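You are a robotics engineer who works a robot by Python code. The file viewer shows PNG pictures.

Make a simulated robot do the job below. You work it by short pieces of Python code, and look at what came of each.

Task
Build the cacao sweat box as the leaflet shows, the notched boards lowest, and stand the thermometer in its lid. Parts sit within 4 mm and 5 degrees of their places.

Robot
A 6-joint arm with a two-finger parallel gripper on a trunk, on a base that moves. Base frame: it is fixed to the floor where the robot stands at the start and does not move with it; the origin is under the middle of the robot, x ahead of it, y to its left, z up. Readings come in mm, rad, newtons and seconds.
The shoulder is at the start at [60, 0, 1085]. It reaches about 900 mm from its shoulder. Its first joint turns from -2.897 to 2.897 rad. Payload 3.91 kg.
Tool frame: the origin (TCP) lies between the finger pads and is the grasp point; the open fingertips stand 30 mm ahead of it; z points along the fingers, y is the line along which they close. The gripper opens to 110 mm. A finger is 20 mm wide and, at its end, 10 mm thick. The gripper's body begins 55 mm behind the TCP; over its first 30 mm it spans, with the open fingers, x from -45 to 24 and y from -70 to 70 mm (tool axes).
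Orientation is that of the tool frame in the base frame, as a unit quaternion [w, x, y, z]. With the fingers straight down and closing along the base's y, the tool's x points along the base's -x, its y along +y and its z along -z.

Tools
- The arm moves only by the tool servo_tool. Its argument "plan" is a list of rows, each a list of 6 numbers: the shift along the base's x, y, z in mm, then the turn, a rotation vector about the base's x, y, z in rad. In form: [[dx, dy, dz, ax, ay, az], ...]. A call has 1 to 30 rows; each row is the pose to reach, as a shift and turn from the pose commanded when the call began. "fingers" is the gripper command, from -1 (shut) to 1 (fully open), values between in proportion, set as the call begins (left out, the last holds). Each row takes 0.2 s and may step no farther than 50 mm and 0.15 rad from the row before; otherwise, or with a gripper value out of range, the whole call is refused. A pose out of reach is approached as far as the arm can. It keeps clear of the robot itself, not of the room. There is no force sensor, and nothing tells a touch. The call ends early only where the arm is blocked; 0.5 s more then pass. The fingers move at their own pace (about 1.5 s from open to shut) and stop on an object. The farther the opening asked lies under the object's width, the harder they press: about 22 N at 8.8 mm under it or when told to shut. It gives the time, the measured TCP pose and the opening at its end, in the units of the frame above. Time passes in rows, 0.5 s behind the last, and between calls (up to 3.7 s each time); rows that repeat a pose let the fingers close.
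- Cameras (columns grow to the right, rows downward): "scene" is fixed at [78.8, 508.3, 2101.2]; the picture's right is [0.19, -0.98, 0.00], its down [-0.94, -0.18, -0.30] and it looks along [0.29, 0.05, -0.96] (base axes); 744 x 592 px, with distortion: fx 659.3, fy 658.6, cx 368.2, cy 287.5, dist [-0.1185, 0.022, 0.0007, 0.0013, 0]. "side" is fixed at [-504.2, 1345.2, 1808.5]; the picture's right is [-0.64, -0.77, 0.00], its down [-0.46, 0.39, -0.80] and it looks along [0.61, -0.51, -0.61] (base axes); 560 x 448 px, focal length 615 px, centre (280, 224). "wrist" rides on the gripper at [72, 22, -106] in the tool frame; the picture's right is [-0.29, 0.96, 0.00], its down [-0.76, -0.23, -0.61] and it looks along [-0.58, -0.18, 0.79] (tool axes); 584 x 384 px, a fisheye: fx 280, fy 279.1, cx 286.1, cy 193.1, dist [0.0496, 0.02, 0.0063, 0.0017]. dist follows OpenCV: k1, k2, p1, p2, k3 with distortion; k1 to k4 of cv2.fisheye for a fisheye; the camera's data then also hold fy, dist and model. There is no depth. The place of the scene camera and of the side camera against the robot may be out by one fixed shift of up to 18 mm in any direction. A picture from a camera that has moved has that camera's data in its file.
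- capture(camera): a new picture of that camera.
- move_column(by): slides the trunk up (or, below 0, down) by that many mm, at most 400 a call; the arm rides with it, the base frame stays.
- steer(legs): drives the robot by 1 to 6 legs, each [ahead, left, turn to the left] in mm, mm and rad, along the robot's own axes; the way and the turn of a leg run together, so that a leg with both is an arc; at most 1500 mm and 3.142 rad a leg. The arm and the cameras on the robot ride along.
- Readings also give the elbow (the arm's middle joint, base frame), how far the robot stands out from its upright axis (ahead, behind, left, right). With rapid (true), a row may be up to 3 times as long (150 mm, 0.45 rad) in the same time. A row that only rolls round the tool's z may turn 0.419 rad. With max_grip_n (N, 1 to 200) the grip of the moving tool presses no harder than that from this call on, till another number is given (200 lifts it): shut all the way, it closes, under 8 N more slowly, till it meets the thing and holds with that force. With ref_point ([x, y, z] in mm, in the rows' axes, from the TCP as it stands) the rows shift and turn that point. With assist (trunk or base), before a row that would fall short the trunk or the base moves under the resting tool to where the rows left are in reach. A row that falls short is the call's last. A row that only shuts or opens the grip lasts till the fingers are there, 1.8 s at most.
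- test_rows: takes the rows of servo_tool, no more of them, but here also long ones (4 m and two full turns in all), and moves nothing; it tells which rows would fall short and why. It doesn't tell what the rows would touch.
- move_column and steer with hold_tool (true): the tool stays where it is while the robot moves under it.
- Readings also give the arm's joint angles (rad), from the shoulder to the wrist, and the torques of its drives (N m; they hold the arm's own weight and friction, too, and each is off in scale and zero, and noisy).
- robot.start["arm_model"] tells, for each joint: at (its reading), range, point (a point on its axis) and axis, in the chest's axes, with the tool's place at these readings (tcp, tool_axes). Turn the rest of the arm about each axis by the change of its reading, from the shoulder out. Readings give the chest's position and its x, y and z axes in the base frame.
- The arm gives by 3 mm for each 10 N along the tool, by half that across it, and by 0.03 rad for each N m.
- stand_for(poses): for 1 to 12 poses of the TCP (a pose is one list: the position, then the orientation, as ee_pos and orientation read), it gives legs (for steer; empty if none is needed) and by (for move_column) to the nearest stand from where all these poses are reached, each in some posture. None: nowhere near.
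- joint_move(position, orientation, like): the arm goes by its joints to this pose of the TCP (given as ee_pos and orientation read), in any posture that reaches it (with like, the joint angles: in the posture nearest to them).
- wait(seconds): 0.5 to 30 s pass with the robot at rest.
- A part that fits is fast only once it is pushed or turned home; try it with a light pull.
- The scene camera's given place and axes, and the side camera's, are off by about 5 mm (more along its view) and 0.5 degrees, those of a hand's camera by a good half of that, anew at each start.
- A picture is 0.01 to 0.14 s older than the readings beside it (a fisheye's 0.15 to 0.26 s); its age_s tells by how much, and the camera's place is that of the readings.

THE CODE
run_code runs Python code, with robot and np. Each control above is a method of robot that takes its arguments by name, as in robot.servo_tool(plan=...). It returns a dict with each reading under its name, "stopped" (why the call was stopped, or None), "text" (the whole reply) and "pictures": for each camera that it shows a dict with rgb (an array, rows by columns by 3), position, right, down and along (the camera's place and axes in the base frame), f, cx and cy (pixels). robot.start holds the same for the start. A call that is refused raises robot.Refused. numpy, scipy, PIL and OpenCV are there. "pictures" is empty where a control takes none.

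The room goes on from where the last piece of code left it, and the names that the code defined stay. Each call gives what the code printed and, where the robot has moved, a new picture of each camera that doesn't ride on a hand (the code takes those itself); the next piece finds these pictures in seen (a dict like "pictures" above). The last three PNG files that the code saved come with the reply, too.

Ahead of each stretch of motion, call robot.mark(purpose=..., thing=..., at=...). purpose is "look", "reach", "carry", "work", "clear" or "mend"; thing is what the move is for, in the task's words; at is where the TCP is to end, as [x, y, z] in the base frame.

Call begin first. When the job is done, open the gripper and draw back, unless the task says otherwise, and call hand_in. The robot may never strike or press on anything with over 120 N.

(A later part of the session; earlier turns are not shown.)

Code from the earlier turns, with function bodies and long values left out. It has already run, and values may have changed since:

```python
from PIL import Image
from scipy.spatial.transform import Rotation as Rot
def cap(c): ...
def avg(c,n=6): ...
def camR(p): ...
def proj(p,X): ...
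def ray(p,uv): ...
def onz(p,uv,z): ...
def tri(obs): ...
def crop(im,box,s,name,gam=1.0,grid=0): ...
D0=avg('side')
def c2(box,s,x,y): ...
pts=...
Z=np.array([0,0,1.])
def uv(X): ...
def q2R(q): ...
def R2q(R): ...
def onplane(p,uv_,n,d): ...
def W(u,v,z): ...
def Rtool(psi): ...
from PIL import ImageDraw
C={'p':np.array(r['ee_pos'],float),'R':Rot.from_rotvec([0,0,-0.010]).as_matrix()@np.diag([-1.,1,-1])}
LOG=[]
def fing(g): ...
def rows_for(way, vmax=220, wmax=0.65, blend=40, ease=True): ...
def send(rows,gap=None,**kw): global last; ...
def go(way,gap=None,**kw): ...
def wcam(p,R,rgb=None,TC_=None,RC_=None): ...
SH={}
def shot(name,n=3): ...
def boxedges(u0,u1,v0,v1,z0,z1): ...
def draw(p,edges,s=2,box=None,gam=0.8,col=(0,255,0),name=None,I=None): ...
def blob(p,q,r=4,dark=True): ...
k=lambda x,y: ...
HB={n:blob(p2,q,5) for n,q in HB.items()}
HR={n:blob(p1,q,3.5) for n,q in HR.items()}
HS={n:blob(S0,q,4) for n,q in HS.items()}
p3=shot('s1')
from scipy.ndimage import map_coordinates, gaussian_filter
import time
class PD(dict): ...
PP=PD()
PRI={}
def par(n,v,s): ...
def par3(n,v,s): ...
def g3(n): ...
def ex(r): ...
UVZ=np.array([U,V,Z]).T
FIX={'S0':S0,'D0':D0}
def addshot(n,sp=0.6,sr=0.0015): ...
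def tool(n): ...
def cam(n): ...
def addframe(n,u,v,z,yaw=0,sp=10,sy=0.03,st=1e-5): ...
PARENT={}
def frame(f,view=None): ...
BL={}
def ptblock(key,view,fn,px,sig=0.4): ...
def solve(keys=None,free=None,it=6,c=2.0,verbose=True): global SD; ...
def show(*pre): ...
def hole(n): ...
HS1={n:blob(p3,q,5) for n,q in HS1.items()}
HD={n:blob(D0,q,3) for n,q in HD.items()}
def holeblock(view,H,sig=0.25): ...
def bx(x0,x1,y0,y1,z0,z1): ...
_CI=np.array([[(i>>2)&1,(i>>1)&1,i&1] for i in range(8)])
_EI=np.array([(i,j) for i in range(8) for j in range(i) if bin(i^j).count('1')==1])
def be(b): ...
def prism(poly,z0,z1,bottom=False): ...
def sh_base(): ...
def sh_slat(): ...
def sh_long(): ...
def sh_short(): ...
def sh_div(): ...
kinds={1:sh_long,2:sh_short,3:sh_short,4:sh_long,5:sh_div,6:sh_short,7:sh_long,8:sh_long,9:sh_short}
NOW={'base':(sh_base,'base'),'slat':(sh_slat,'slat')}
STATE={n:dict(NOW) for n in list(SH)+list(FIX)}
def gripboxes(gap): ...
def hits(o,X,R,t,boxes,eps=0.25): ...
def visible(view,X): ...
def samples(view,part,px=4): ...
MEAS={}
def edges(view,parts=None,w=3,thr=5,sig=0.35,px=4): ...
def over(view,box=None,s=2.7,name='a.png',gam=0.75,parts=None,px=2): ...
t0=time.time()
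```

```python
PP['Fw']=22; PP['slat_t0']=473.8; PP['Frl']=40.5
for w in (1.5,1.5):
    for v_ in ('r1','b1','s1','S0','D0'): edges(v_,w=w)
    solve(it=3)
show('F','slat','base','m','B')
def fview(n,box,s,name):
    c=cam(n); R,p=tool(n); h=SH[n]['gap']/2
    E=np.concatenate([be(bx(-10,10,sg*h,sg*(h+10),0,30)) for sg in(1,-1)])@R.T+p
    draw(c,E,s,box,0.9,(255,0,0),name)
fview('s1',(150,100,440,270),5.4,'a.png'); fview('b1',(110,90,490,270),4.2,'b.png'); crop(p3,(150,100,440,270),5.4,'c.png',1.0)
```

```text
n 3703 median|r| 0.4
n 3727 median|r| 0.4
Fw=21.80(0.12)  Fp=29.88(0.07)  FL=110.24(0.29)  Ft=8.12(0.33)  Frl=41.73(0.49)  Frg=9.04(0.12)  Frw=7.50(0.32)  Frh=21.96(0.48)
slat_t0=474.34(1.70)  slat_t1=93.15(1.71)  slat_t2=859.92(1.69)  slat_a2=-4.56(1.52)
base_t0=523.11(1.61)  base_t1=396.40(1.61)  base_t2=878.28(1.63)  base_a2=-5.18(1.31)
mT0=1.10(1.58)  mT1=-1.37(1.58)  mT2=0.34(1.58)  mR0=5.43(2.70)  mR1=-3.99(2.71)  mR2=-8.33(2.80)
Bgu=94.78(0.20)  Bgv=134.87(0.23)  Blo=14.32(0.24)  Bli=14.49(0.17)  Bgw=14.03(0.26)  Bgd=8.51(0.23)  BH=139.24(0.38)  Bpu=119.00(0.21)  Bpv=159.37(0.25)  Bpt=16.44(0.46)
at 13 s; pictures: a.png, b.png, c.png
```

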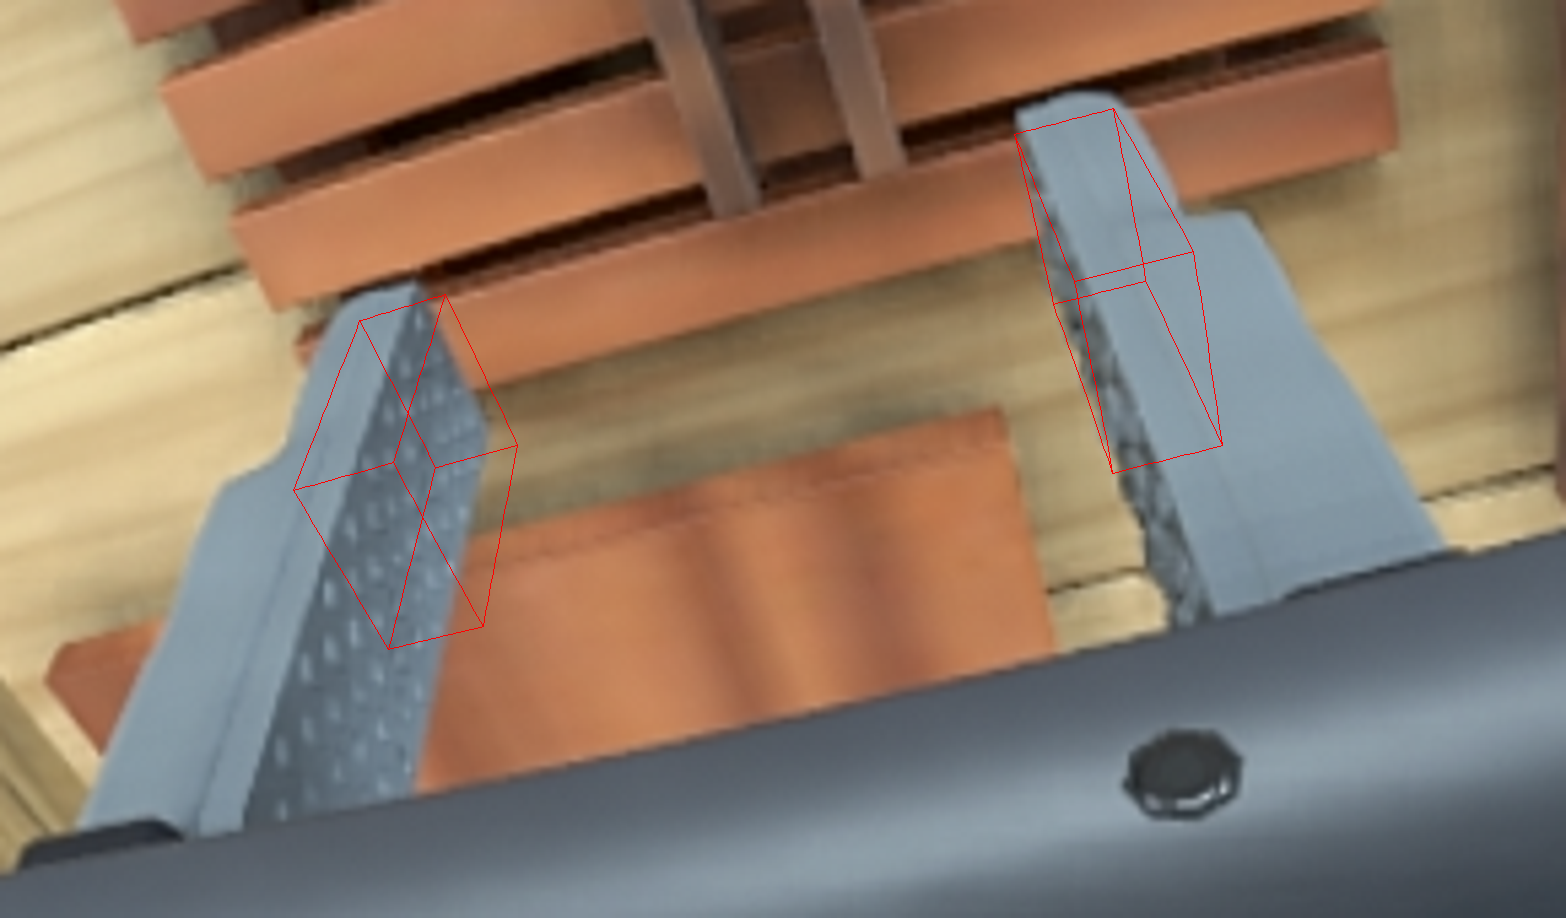

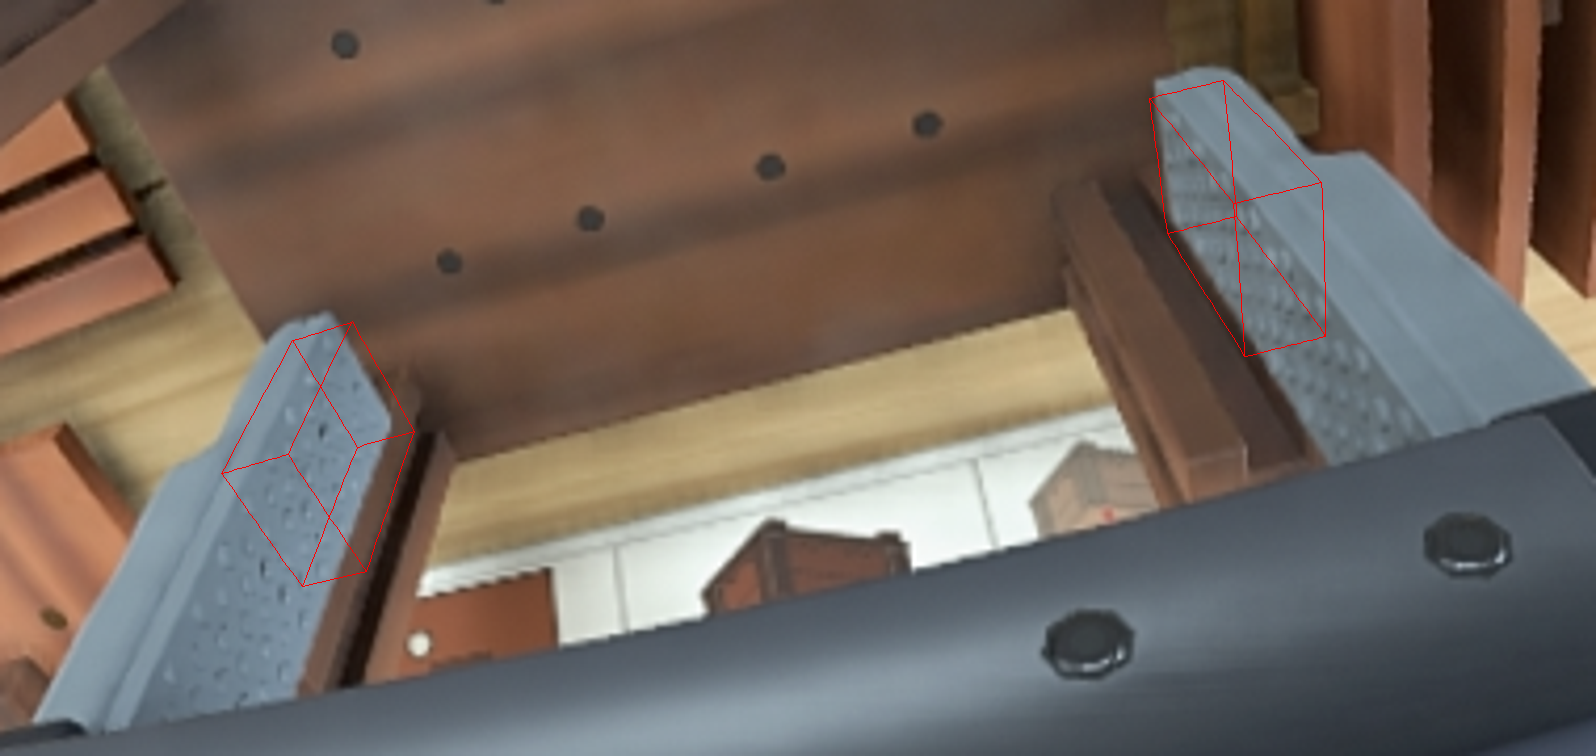

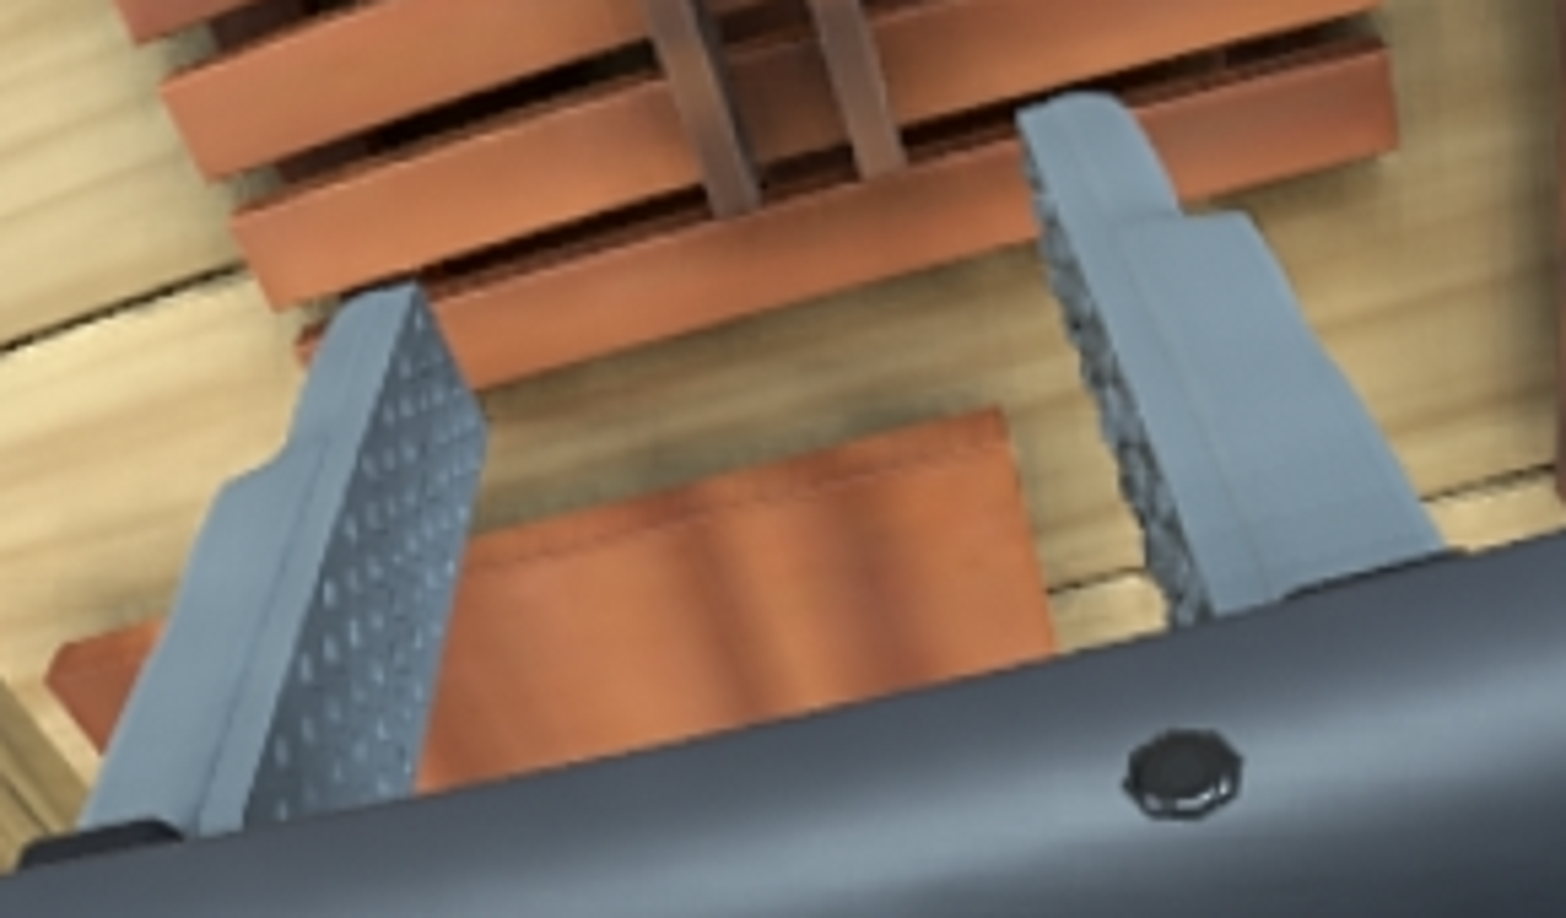

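```python
par('fw',10,0.3); par('fi',0.6,1.0); par('ft',30,0.5)
def fingerblock(view,box,s,L):
    for j,l in enumerate(L):
        if l[2]: par('fz_%s%d'%(view,j),-35,30)
    def fn():
        R,p=tool(view); h=SH[view]['gap']/2+PP['fi']
        return np.array([[l[0]*PP['fw'],l[1]*h,PP['fz_%s%d'%(view,j)] if l[2] else PP['ft']] for j,l in enumerate(L)])@R.T+p
    ptblock(('fing',view),view,fn,[c2(box,s,*l[3]) for l in L],0.4)
fingerblock('s1',(150,100),5.4,[(1,-1,0,(416,283)),(-1,-1,0,(488,425)),(1,1,0,(1016,113)),(1,-1,1,(243,828)),(-1,-1,1,(413,793)),(1,1,1,(1215,612))])
fingerblock('b1',(110,90),4.2,[(1,-1,0,(329,312)),(-1,-1,0,(392,417)),(1,1,0,(1155,81)),(-1,1,0,(1168,222)),(1,-1,1,(130,728)),(-1,-1,1,(298,693)),(1,1,1,(1437,433))])
solve(it=5); show('f','F','slat','base','m','gR','r1','b1','s1')
print(BL['fing','s1']()*.4,BL['fing','b1']()*.4)
print('table z from board bottoms etc',PP['k9_t2']-PP['Lh'])
```

```text
n 3753 median|r| 0.4
fw=9.80(0.11)  fi=1.19(0.20)  ft=29.91(0.48)  fz_s13=-42.55(0.60)  fz_s14=-22.46(0.59)  fz_s15=-42.46(0.61)  fz_b14=-42.63(0.62)  fz_b15=-21.72(0.61)  fz_b16=-42.44(0.63)
Fw=21.80(0.12)  Fp=29.88(0.07)  FL=110.22(0.29)  Ft=8.12(0.33)  Frl=41.74(0.48)  Frg=9.04(0.12)  Frw=7.49(0.32)  Frh=21.97(0.48)
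slat_t0=477.33(0.66)  slat_t1=93.83(0.62)  slat_t2=859.06(1.00)  slat_a2=-4.06(1.48)
base_t0=525.94(0.53)  base_t1=397.06(0.41)  base_t2=877.48(0.91)  base_a2=-4.69(1.27)
mT0=-1.54(0.39)  mT1=-1.08(0.26)  mT2=1.30(0.75)  mR0=7.05(1.43)  mR1=-2.24(2.01)  mR2=-6.10(1.75)
gR0=0.90(1.65)  gR1=2.69(2.07)  gR2=-4.29(1.96)
r1_p0=-0.56(0.52)  r1_p1=-0.14(0.53)  r1_p2=0.06(0.44)  r1_r0=0.89(1.07)  r1_r1=0.94(1.22)  r1_r2=-0.38(0.98)
b1_p0=-0.08(0.38)  b1_p1=-0.17(0.39)  b1_p2=-0.76(0.39)  b1_r0=-0.70(1.04)  b1_r1=0.30(1.11)  b1_r2=-0.25(0.94)
s1_p0=0.39(0.53)  s1_p1=0.15(0.55)  s1_p2=0.71(0.47)  s1_r0=0.03(1.18)  s1_r1=-0.56(1.18)  s1_r2=-0.44(1.01)
[ 0.28 -0.25  0.37  1.25 -0.02 -0.14 -0.37 -0.09  0.22  0.04  0.49 -0.14] [ 0.17  0.18  0.09  1.06 -0.52 -0.    0.55 -1.32  0.01  0.   -0.61 -0.14 -0.9   0.42]
table z from board bottoms etc 853.7407077243676
at 13 s; pictures: none, as the robot has not moved
```

```python
X,e=tri([(cam('s1'),k(316,478)),(cam('b1'),k(74,513)),(cam('S0'),c2((480,120),5,950,940))]); print('table',uv(X),e)
X,e=tri([(cam('s1'),k(153,229)),(cam('S0'),(681.8,375))]); print('table corner',uv(X),e)
def aim(R): return UVZ@ex(-g3('gR'))@UVZ.T@R
FL_=np.diag([-1.,1,-1])
Rs,ts=frame('slat'); g=ts+Z*34.5
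robot.mark(purpose='reach',thing='slatted floor of the sweat box',at=g.tolist())
go([(g,aim(Rs@FL_))],gap=50,vmax=150)
p4=shot('s2'); addshot('s2'); STATE['s2']=dict(NOW)
over('s2',name='a.png')
```

```text
table [ 514.36 -153.03  835.68] [array([0.5, 0.1]), array([0.1, 0.4]), array([0.2, 0.6])]
table corner [ 375.12 -152.38  838.09] [array([ 0. , -0.5]), array([ 0.1, -0.3])]
t 14.1 cmd uvz [477.33  93.83 893.56] read-cmd [0.93 0.86 1.44] mrad [-1.32  0.94 -2.24] gap 49.8 stopped None
s2 cam-cmd [-1.97  1.96  2.05] rot mrad [-3.94  0.43 -2.85]
at 14 s; pictures: scene, side, a.png
```

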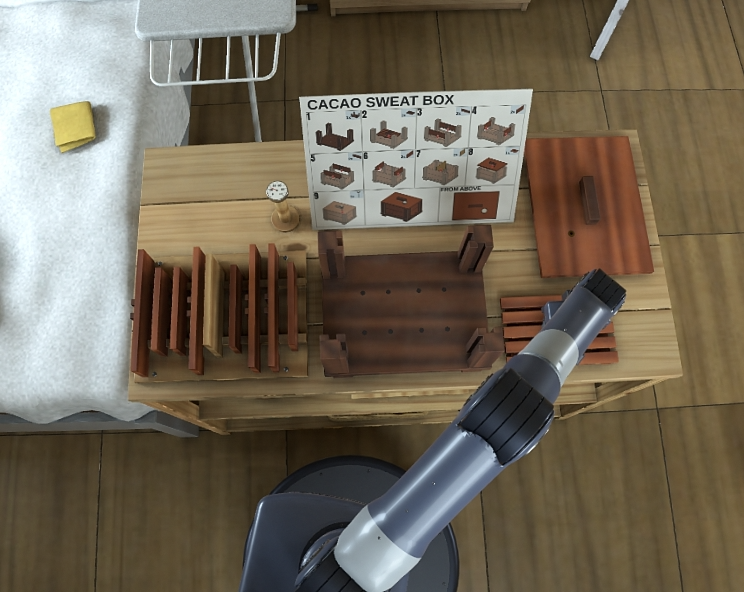

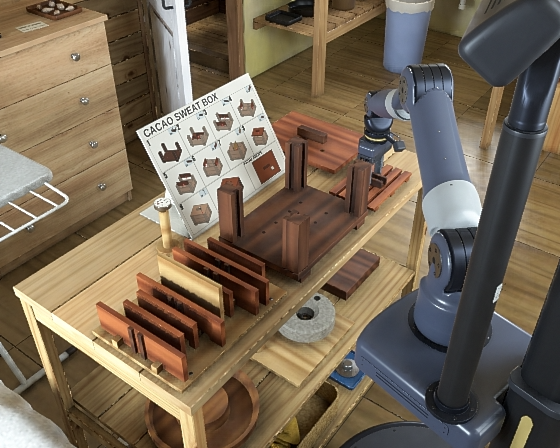

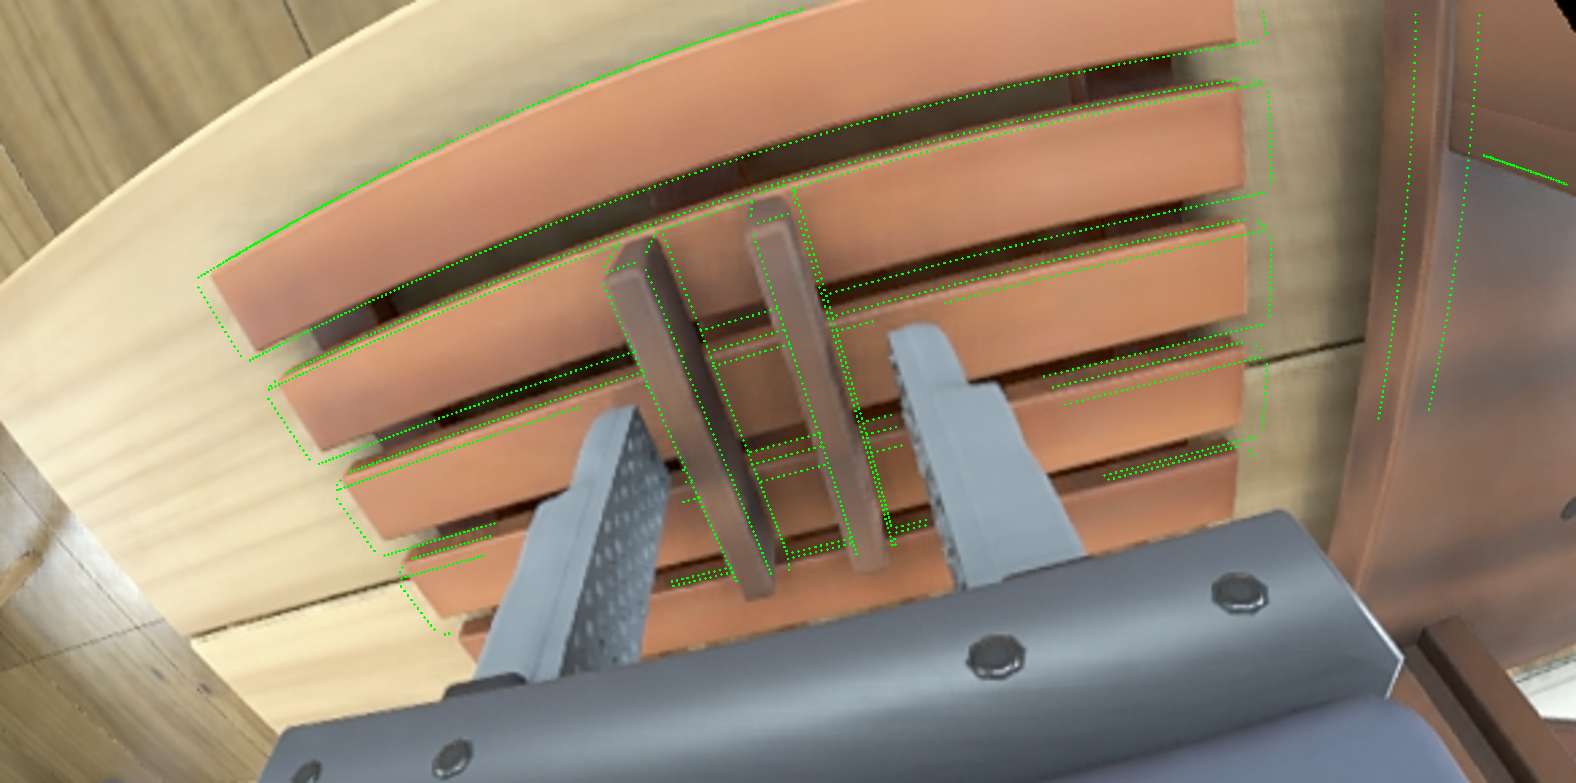

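```python
a=[cap('wrist') for i in range(3)]
for q in a: print(q['position'],q['age_s'],np.abs(q['rgb'].astype(float)-p4['rgb']).mean(),np.abs(q['rgb'].astype(float)-a[0]['rgb']).mean())
p4b=shot('s2'); over('s2',name='a.png')
```

```text
[ 365.5  206.8 1001.4] 0.235 9.33373020119863 0.0
[ 365.5  206.8 1001.4] 0.235 0.8333838708143074 8.86162094511035
[ 365.5  206.8 1001.4] 0.235 1.1225325818112633 10.283148128329529
s2 cam-cmd [-1.97  1.96  2.05] rot mrad [-3.94  0.43 -2.85]
at 14 s; pictures: a.png
```

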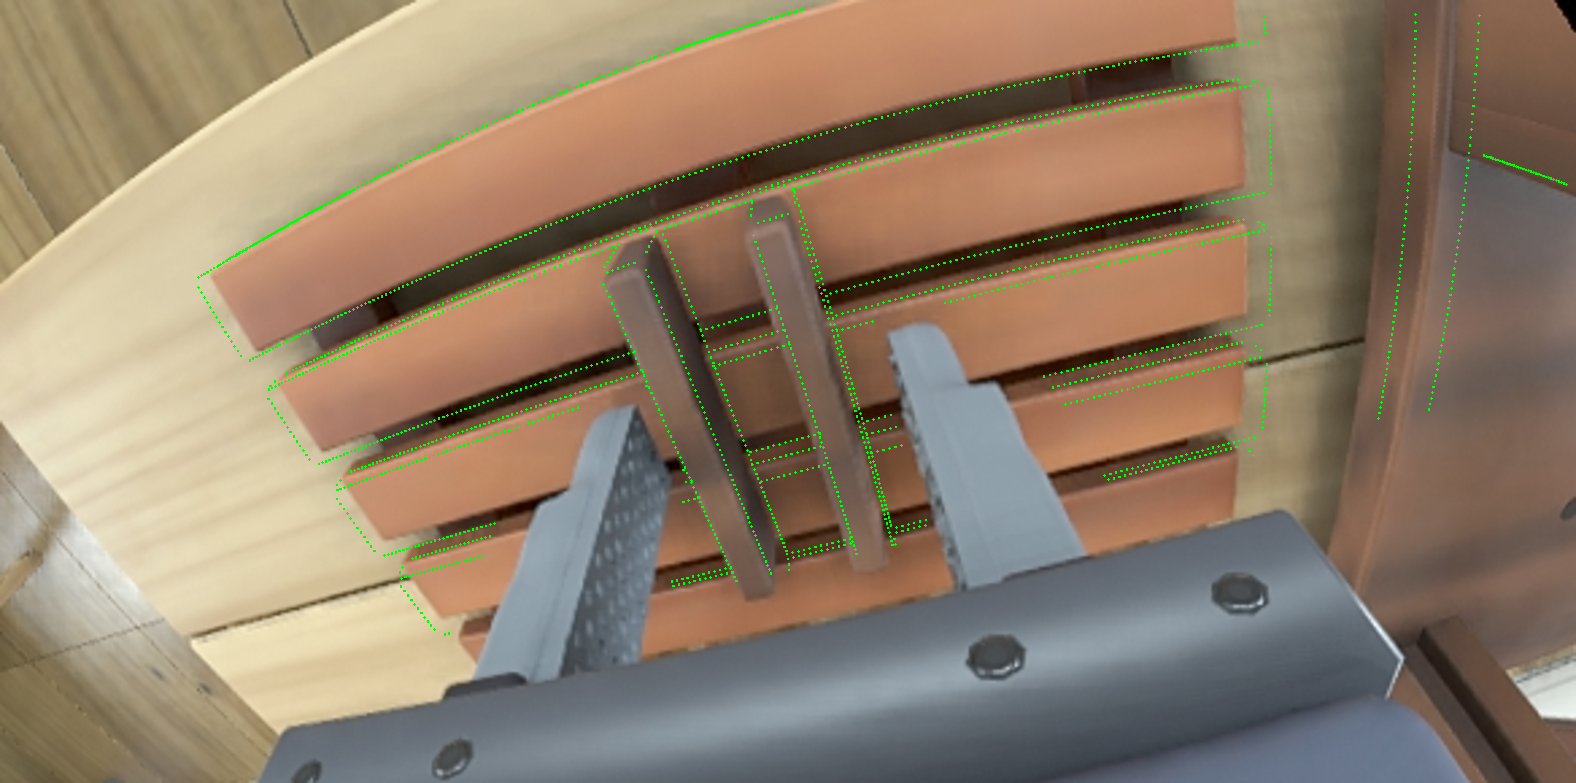

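```python
print([q['rgb'].mean((0,1)) for q in a])
d=a[0]['rgb'].astype(float)/(a[1]['rgb'].astype(float)+1); Image.fromarray(np.clip((d-1)*400+128,0,255).astype(np.uint8)).resize((1168,768)).save('b.png')
addshot('s2',sp=5,sr=0.005); PP['s2_p2']=6
for w in (4,3,2,1.5):
    edges('s2',w=w); solve(keys=lambda k:k[1]=='s2',free=lambda n:n.startswith('s2_'),it=3)
show('s2'); over('s2',name='a.png')
print([ (l['r']['clock'],l['r']['trunk travel left (down, up)'],l['r']['chest position']) for l in LOG])
```

```text
[array([113.33,  98.54,  87.27]), array([123.26, 107.31,  95.16]), array([124.85, 108.72,  96.43])]
n 794 median|r| 0.66
n 846 median|r| 0.47
n 853 median|r| 0.45
n 855 median|r| 0.43
s2_p0=-0.39(0.06)  s2_p1=2.51(0.06)  s2_p2=7.10(0.09)  s2_r0=-4.51(0.82)  s2_r1=1.95(1.52)  s2_r2=0.34(0.38)
[(6.0, [-525.0, 65.0], [-122.6, 530.6, 1084.1]), (9.2, [-525.0, 65.0], [-122.7, 529.2, 1084.1]), (12.6, [-525.0, 65.0], [-122.3, 528.5, 1084.9]), (14.1, [-525.0, 65.0], [-122.1, 528.3, 1084.9])]
at 14 s; pictures: b.png, a.png
```

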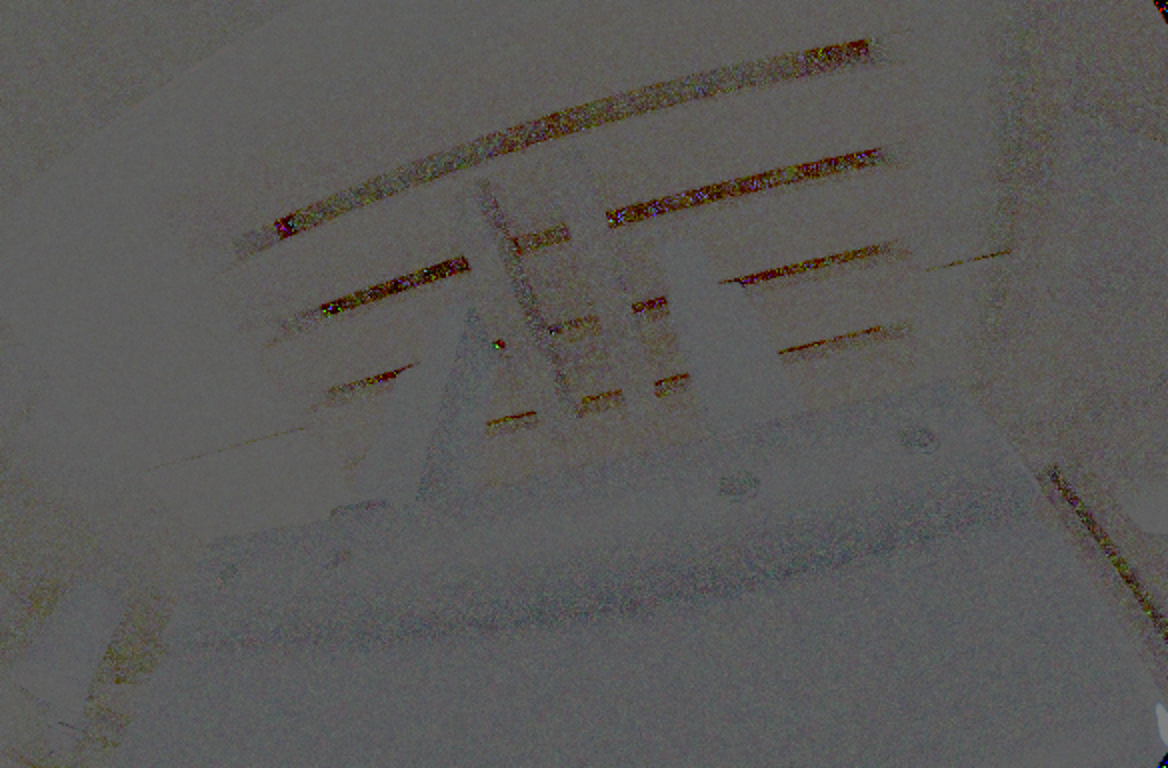

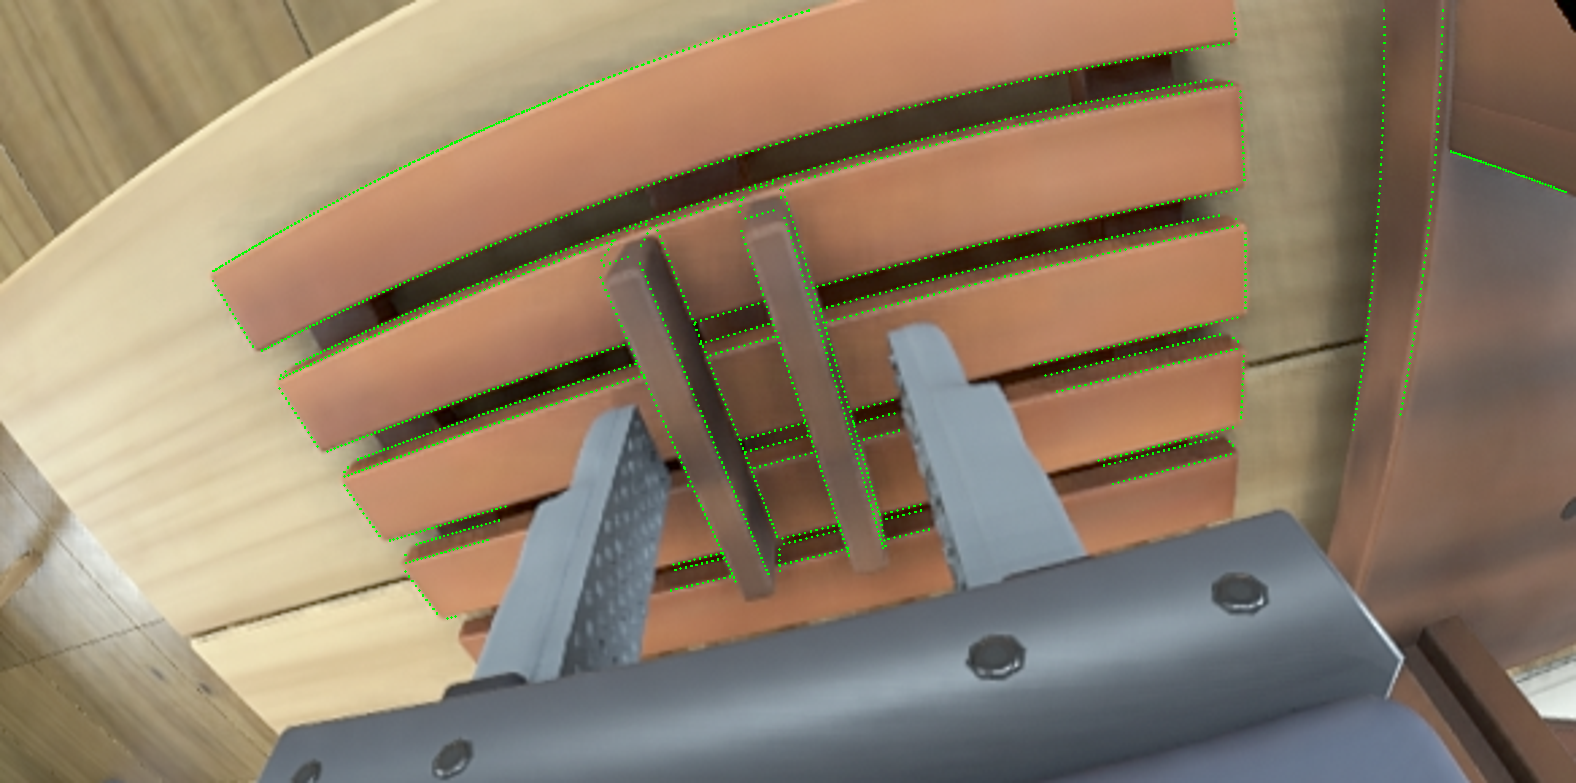

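```python
last=robot.wait(seconds=0.5); print(last['clock'],uv(np.array(last['ee_pos'])-C['p']))
def fitshot(n,ws=(4,3,2,1.5),extra=(),parts=None):
    for w in ws:
        edges(n,w=w,parts=parts); solve(keys=lambda k:k[1]==n,free=lambda q:q.startswith(n+'_') or any(q.startswith(e) for e in extra),it=3,verbose=w==ws[-1])
    show(n+'_',*extra)
shot('s3'); addshot('s3',sp=5,sr=0.005); STATE['s3']=dict(NOW); PP['s3_p2']=3
fitshot('s3',(5,4,3,2,1.5)); over('s3')
```

```text
14.6 [0.93 0.86 1.94]
s3 cam-cmd [-2.14  2.11  2.55] rot mrad [-4.79 -0.38 -2.78]
n 814 median|r| 0.46
s3_p0=-0.77(0.06)  s3_p1=1.23(0.06)  s3_p2=1.50(0.08)  s3_r0=-6.17(0.78)  s3_r1=1.45(1.61)  s3_r2=-0.37(0.38)
at 15 s; pictures: scene, side, a.png
```

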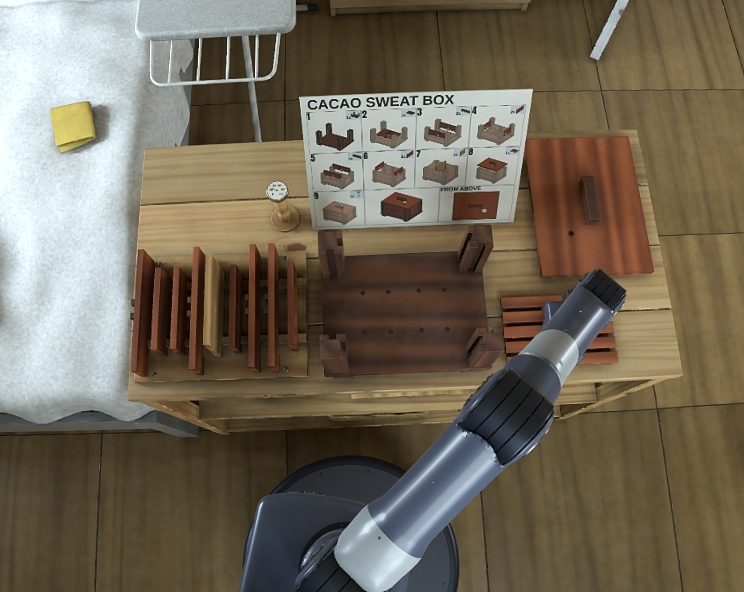

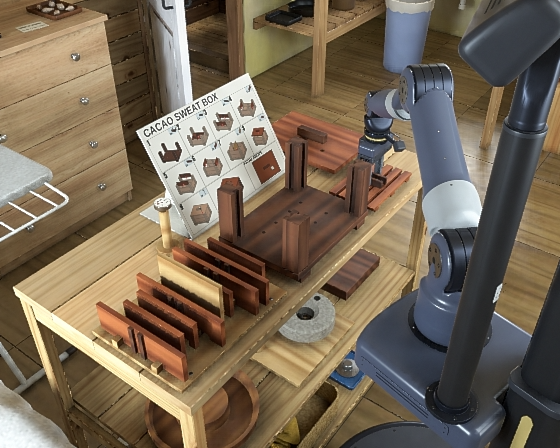

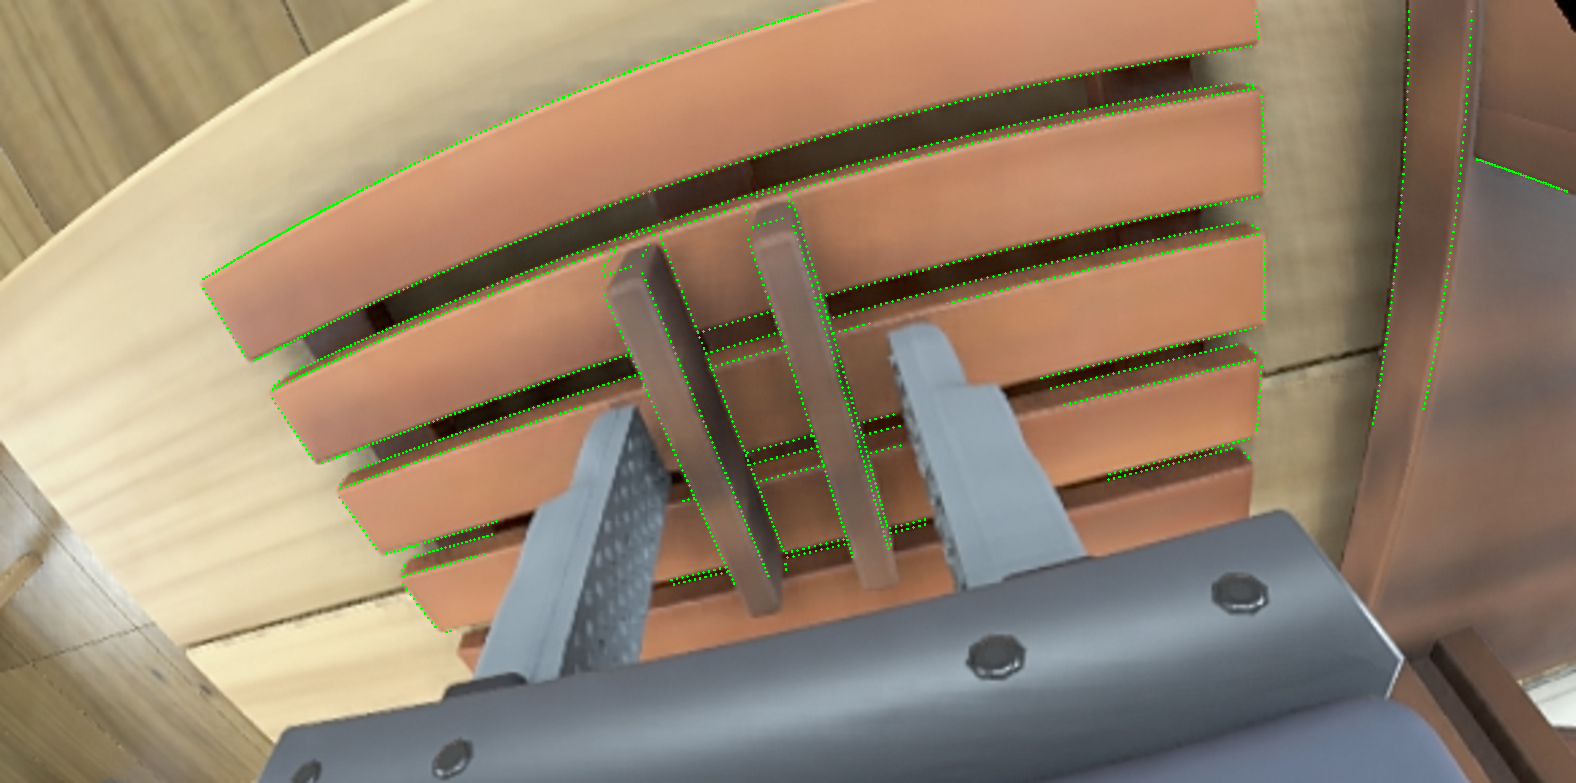

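```python
for n in('r1','b1','s1','s2'):
    for i in range(3): PRI[n+'_p%d'%i]=(0,4.0); PRI[n+'_r%d'%i]=(0,0.004)
for i in range(3): PRI['s3_p%d'%i]=(0,0.7); PRI['s3_r%d'%i]=(0,0.003)
def grip(gap): return send([[0,0,0,0,0,0]],gap)
def go(way,gap=None,settle=False,**kw):
    rows=rows_for(way,**kw)
    if settle:
        # a soft landing, so that the picture behind it is taken at rest
        prev=rows[-2] if len(rows)>1 else rows[-1]*0; end=rows[-1].copy()
        rows=np.vstack([rows[:-1],end-(end-prev)*0.15,end,end])
    return send(rows,gap)
grip(0)
Rb,tb=frame('base')
robot.mark(purpose='carry',thing='slatted floor of the sweat box',at=(tb+Z*58).tolist())
top=1092
p0=C['p'].copy()
go([(np.r_[p0[:2],top+5],C['R'],55),(np.r_[tb[:2],top],aim(Rb@FL_))],settle=True)
shot('s4'); addshot('s4',0.7,0.003)
PARENT['hs']='tool'; addframe('hs',0.8,0,-36,sp=3,sy=0.01,st=0.02)
del NOW['slat']; STATE['s4']=dict(NOW,slat=(sh_slat,'hs')); over('s4')
```

```text
t 15.4 cmd uvz [477.33  93.83 893.56] read-cmd [-0.2   0.41  1.24] mrad [-1.32  0.94 -2.24] gap 33.6 stopped None
t 19.4 cmd uvz [ 525.94  397.06 1092.  ] read-cmd [-0.54 -0.66  0.9 ] mrad [-1.32  0.94 -1.61] gap 33.6 stopped None
s4 cam-cmd [-2.47 -0.24  2.11] rot mrad [-2.66  3.23 -2.35]
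at 19 s; pictures: scene, side, a.png
```

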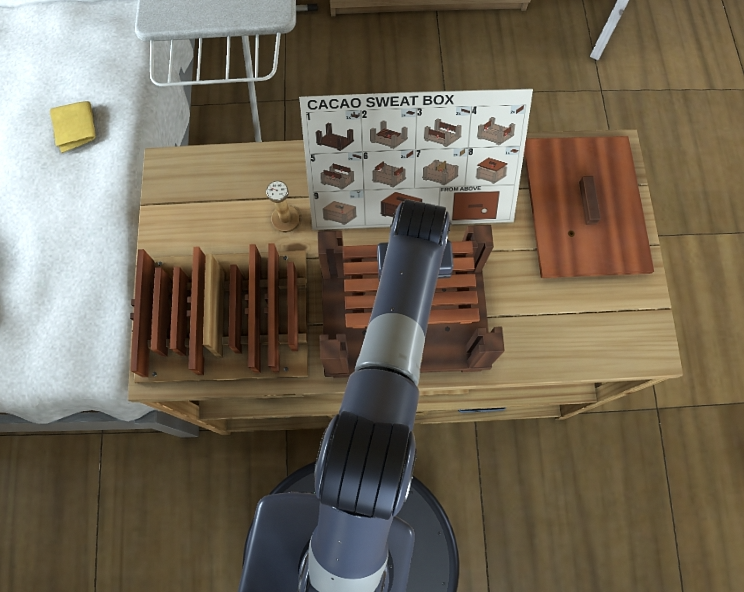

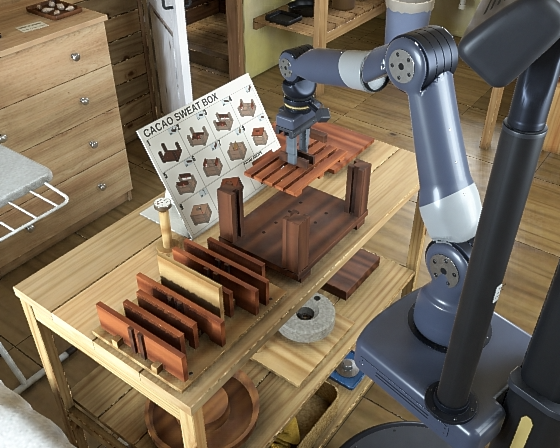

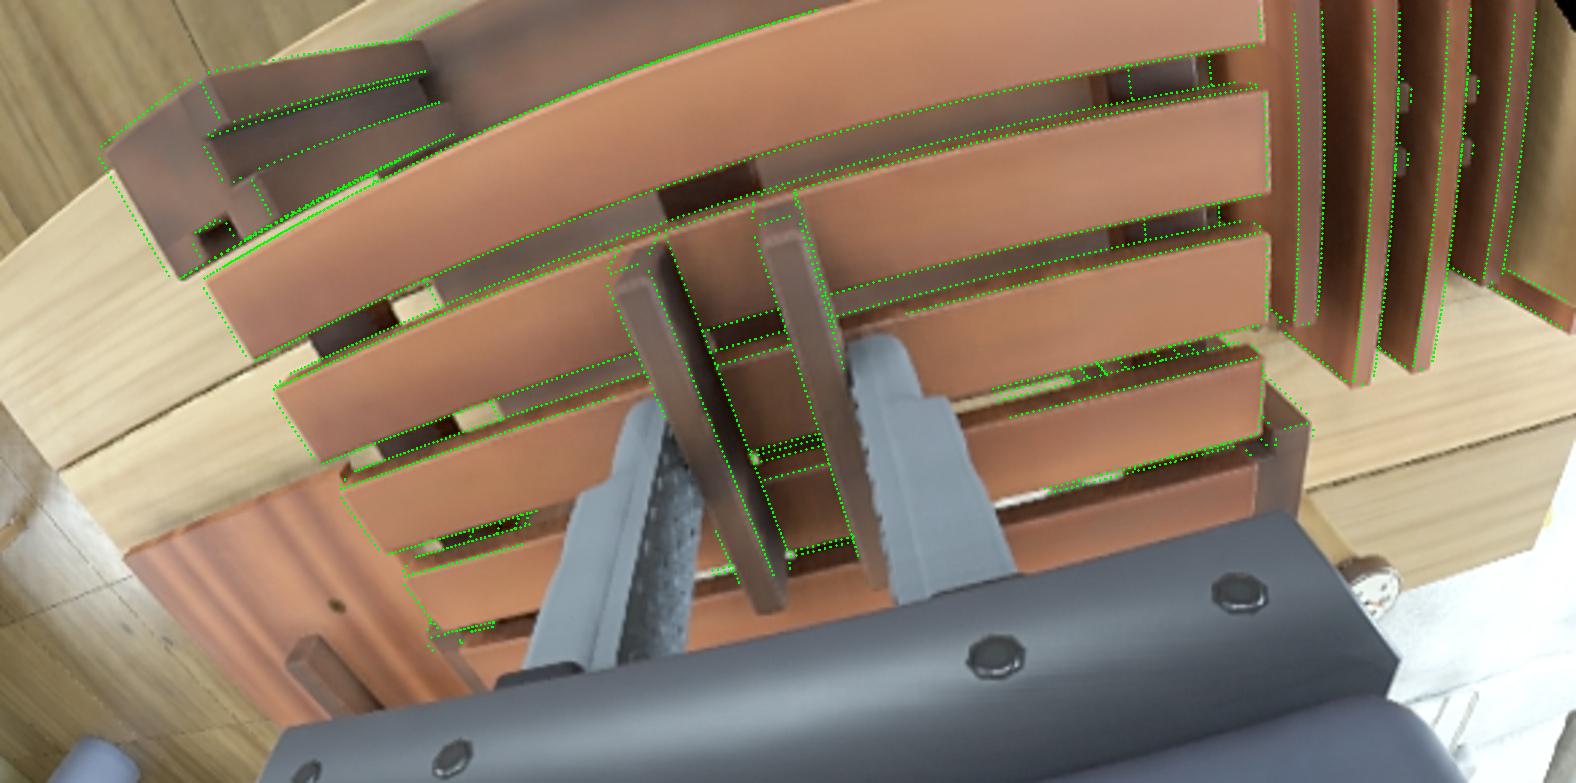

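```python
PP['Frl']=40; PRI['Frl']=(40,0.5)
fitshot('s4',(3,2,1.5),extra=('hs_',))
for v_ in ('s1','s2','s3','s4'): edges(v_,w=1.5)
solve(it=4); show('base','m','gR','r1','b1','s1','s3','s4','hs','F','B')
def place_cmd(Rgoal,tgoal,hf,view):
    # commanded pose that brings held frame hf to the goal, from what the picture 'view' shows
    Rh,th=frame(hf,view); s=SH[view]; dR=Rgoal@Rh.T
    return tgoal+dR@(s['p']-th), dR@s['R']
Rb,tb=frame('base')
p,R=place_cmd(Rb,tb+Z*21.0,'hs','s4'); print(uv(p),uv(Rot.from_matrix(R@C['R'].T).as_rotvec())*1000)
```

```text
n 1064 median|r| 0.52
s4_p0=-0.95(0.22)  s4_p1=0.14(0.30)  s4_p2=1.95(0.16)  s4_r0=-3.81(0.99)  s4_r1=0.65(1.23)  s4_r2=1.23(0.46)
hs_t0=1.00(0.04)  hs_t1=0.41(0.05)  hs_t2=-36.08(0.10)  hs_a0=8.81(1.06)  hs_a1=-0.85(2.32)  hs_a2=0.88(0.52)
n 6487 median|r| 0.4
base_t0=526.09(0.68)  base_t1=396.24(0.60)  base_t2=875.65(0.96)  base_a2=-1.09(2.03)
mT0=-1.23(0.41)  mT1=-0.99(0.27)  mT2=1.09(0.73)  mR0=5.76(1.45)  mR1=-0.84(2.08)  mR2=-4.79(1.81)
gR0=-2.08(1.81)  gR1=2.82(2.15)  gR2=-1.43(2.25)
r1_p0=-1.77(1.16)  r1_p1=-1.29(1.25)  r1_p2=-2.14(0.72)  r1_r0=4.97(1.65)  r1_r1=2.26(2.04)  r1_r2=-0.45(1.54)
b1_p0=-0.10(0.63)  b1_p1=-1.00(0.69)  b1_p2=-3.02(0.59)  b1_r0=2.78(1.56)  b1_r1=0.88(1.71)  b1_r2=-0.72(1.47)
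s1_p0=1.77(0.61)  s1_p1=-0.49(0.65)  s1_p2=-0.24(0.61)  s1_r0=0.42(1.85)  s1_r1=1.37(1.76)  s1_r2=-1.19(1.51)
s3_p0=0.49(0.59)  s3_p1=0.14(0.61)  s3_p2=0.15(0.54)  s3_r0=-3.67(1.56)  s3_r1=-0.84(1.92)  s3_r2=-0.54(1.50)
s4_p0=-0.78(0.55)  s4_p1=-0.25(0.57)  s4_p2=0.01(0.54)  s4_r0=-1.59(1.77)  s4_r1=1.02(1.84)  s4_r2=0.44(1.51)
hs_t0=0.96(0.38)  hs_t1=0.25(0.15)  hs_t2=-36.08(0.80)  hs_a0=8.94(1.82)  hs_a1=-0.91(3.17)  hs_a2=2.56(1.88)
Fw=21.70(0.07)  Fp=29.92(0.08)  FL=110.50(0.32)  Ft=7.67(0.09)  Frl=39.41(0.16)  Frg=9.19(0.04)  Frw=7.62(0.09)  Frh=21.05(0.25)
Bgu=94.86(0.25)  Bgv=134.88(0.33)  Blo=14.34(0.19)  Bli=14.56(0.15)  Bgw=13.95(0.21)  Bgd=8.50(0.22)  BH=139.20(0.43)  Bpu=119.02(0.29)  Bpv=159.40(0.37)  Bpt=15.88(0.17)
[525.94 396.56 932.71] [-4.37 -0.24 -2.26]
at 19 s; pictures: none, as the robot has not moved
```

```python
go([(p+Z*0.3,R)],settle=True,vmax=150)
shot('s5'); addshot('s5',0.7,0.003); PARENT['hs5']='tool'; addframe('hs5',*g3('hs_t'),sp=3,sy=0.01,st=0.02)
STATE['s5']=dict(NOW,slat=(sh_slat,'hs5')); 
fitshot('s5',(3,2,1.5),extra=('hs5_',)); over('s5')
def rel(f,view,ref='base'):
    R0,t0=frame(ref,view); R1,t1=frame(f,view); return R0.T@(t1-t0),Rot.from_matrix(R0.T@R1).as_rotvec()*1000
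print(rel('hs5','s5')); print([l['r']['joint torques'] for l in LOG[-3:]])
```

```text
t 21.5 cmd uvz [525.94 396.56 933.01] read-cmd [-0.02 -0.59  0.59] mrad [1.3  3.39 0.64] gap 33.6 stopped None
s5 cam-cmd [-0.78 -0.46  0.42] rot mrad [-0.94  2.41  0.21]
n 1021 median|r| 0.51
s5_p0=-0.14(0.23)  s5_p1=-1.42(0.35)  s5_p2=-0.16(0.09)  s5_r0=3.38(1.43)  s5_r1=0.39(1.40)  s5_r2=0.25(1.70)
hs5_t0=0.98(0.03)  hs5_t1=0.22(0.05)  hs5_t2=-35.98(0.08)  hs5_a0=6.60(0.93)  hs5_a1=6.46(1.90)  hs5_a2=1.41(0.43)
(array([ 0.68, -1.03, 21.22]), array([ 2.63,  6.74, -1.34]))
[[1.35, -23.94, 1.16, -6.14, 0.0, 0.04, -0.04], [0.68, -18.23, 0.45, -8.61, 0.24, 0.04, -0.11], [1.18, -21.28, 0.61, -6.59, 0.23, 0.11, -0.01]]
at 22 s; pictures: scene, side, a.png
```

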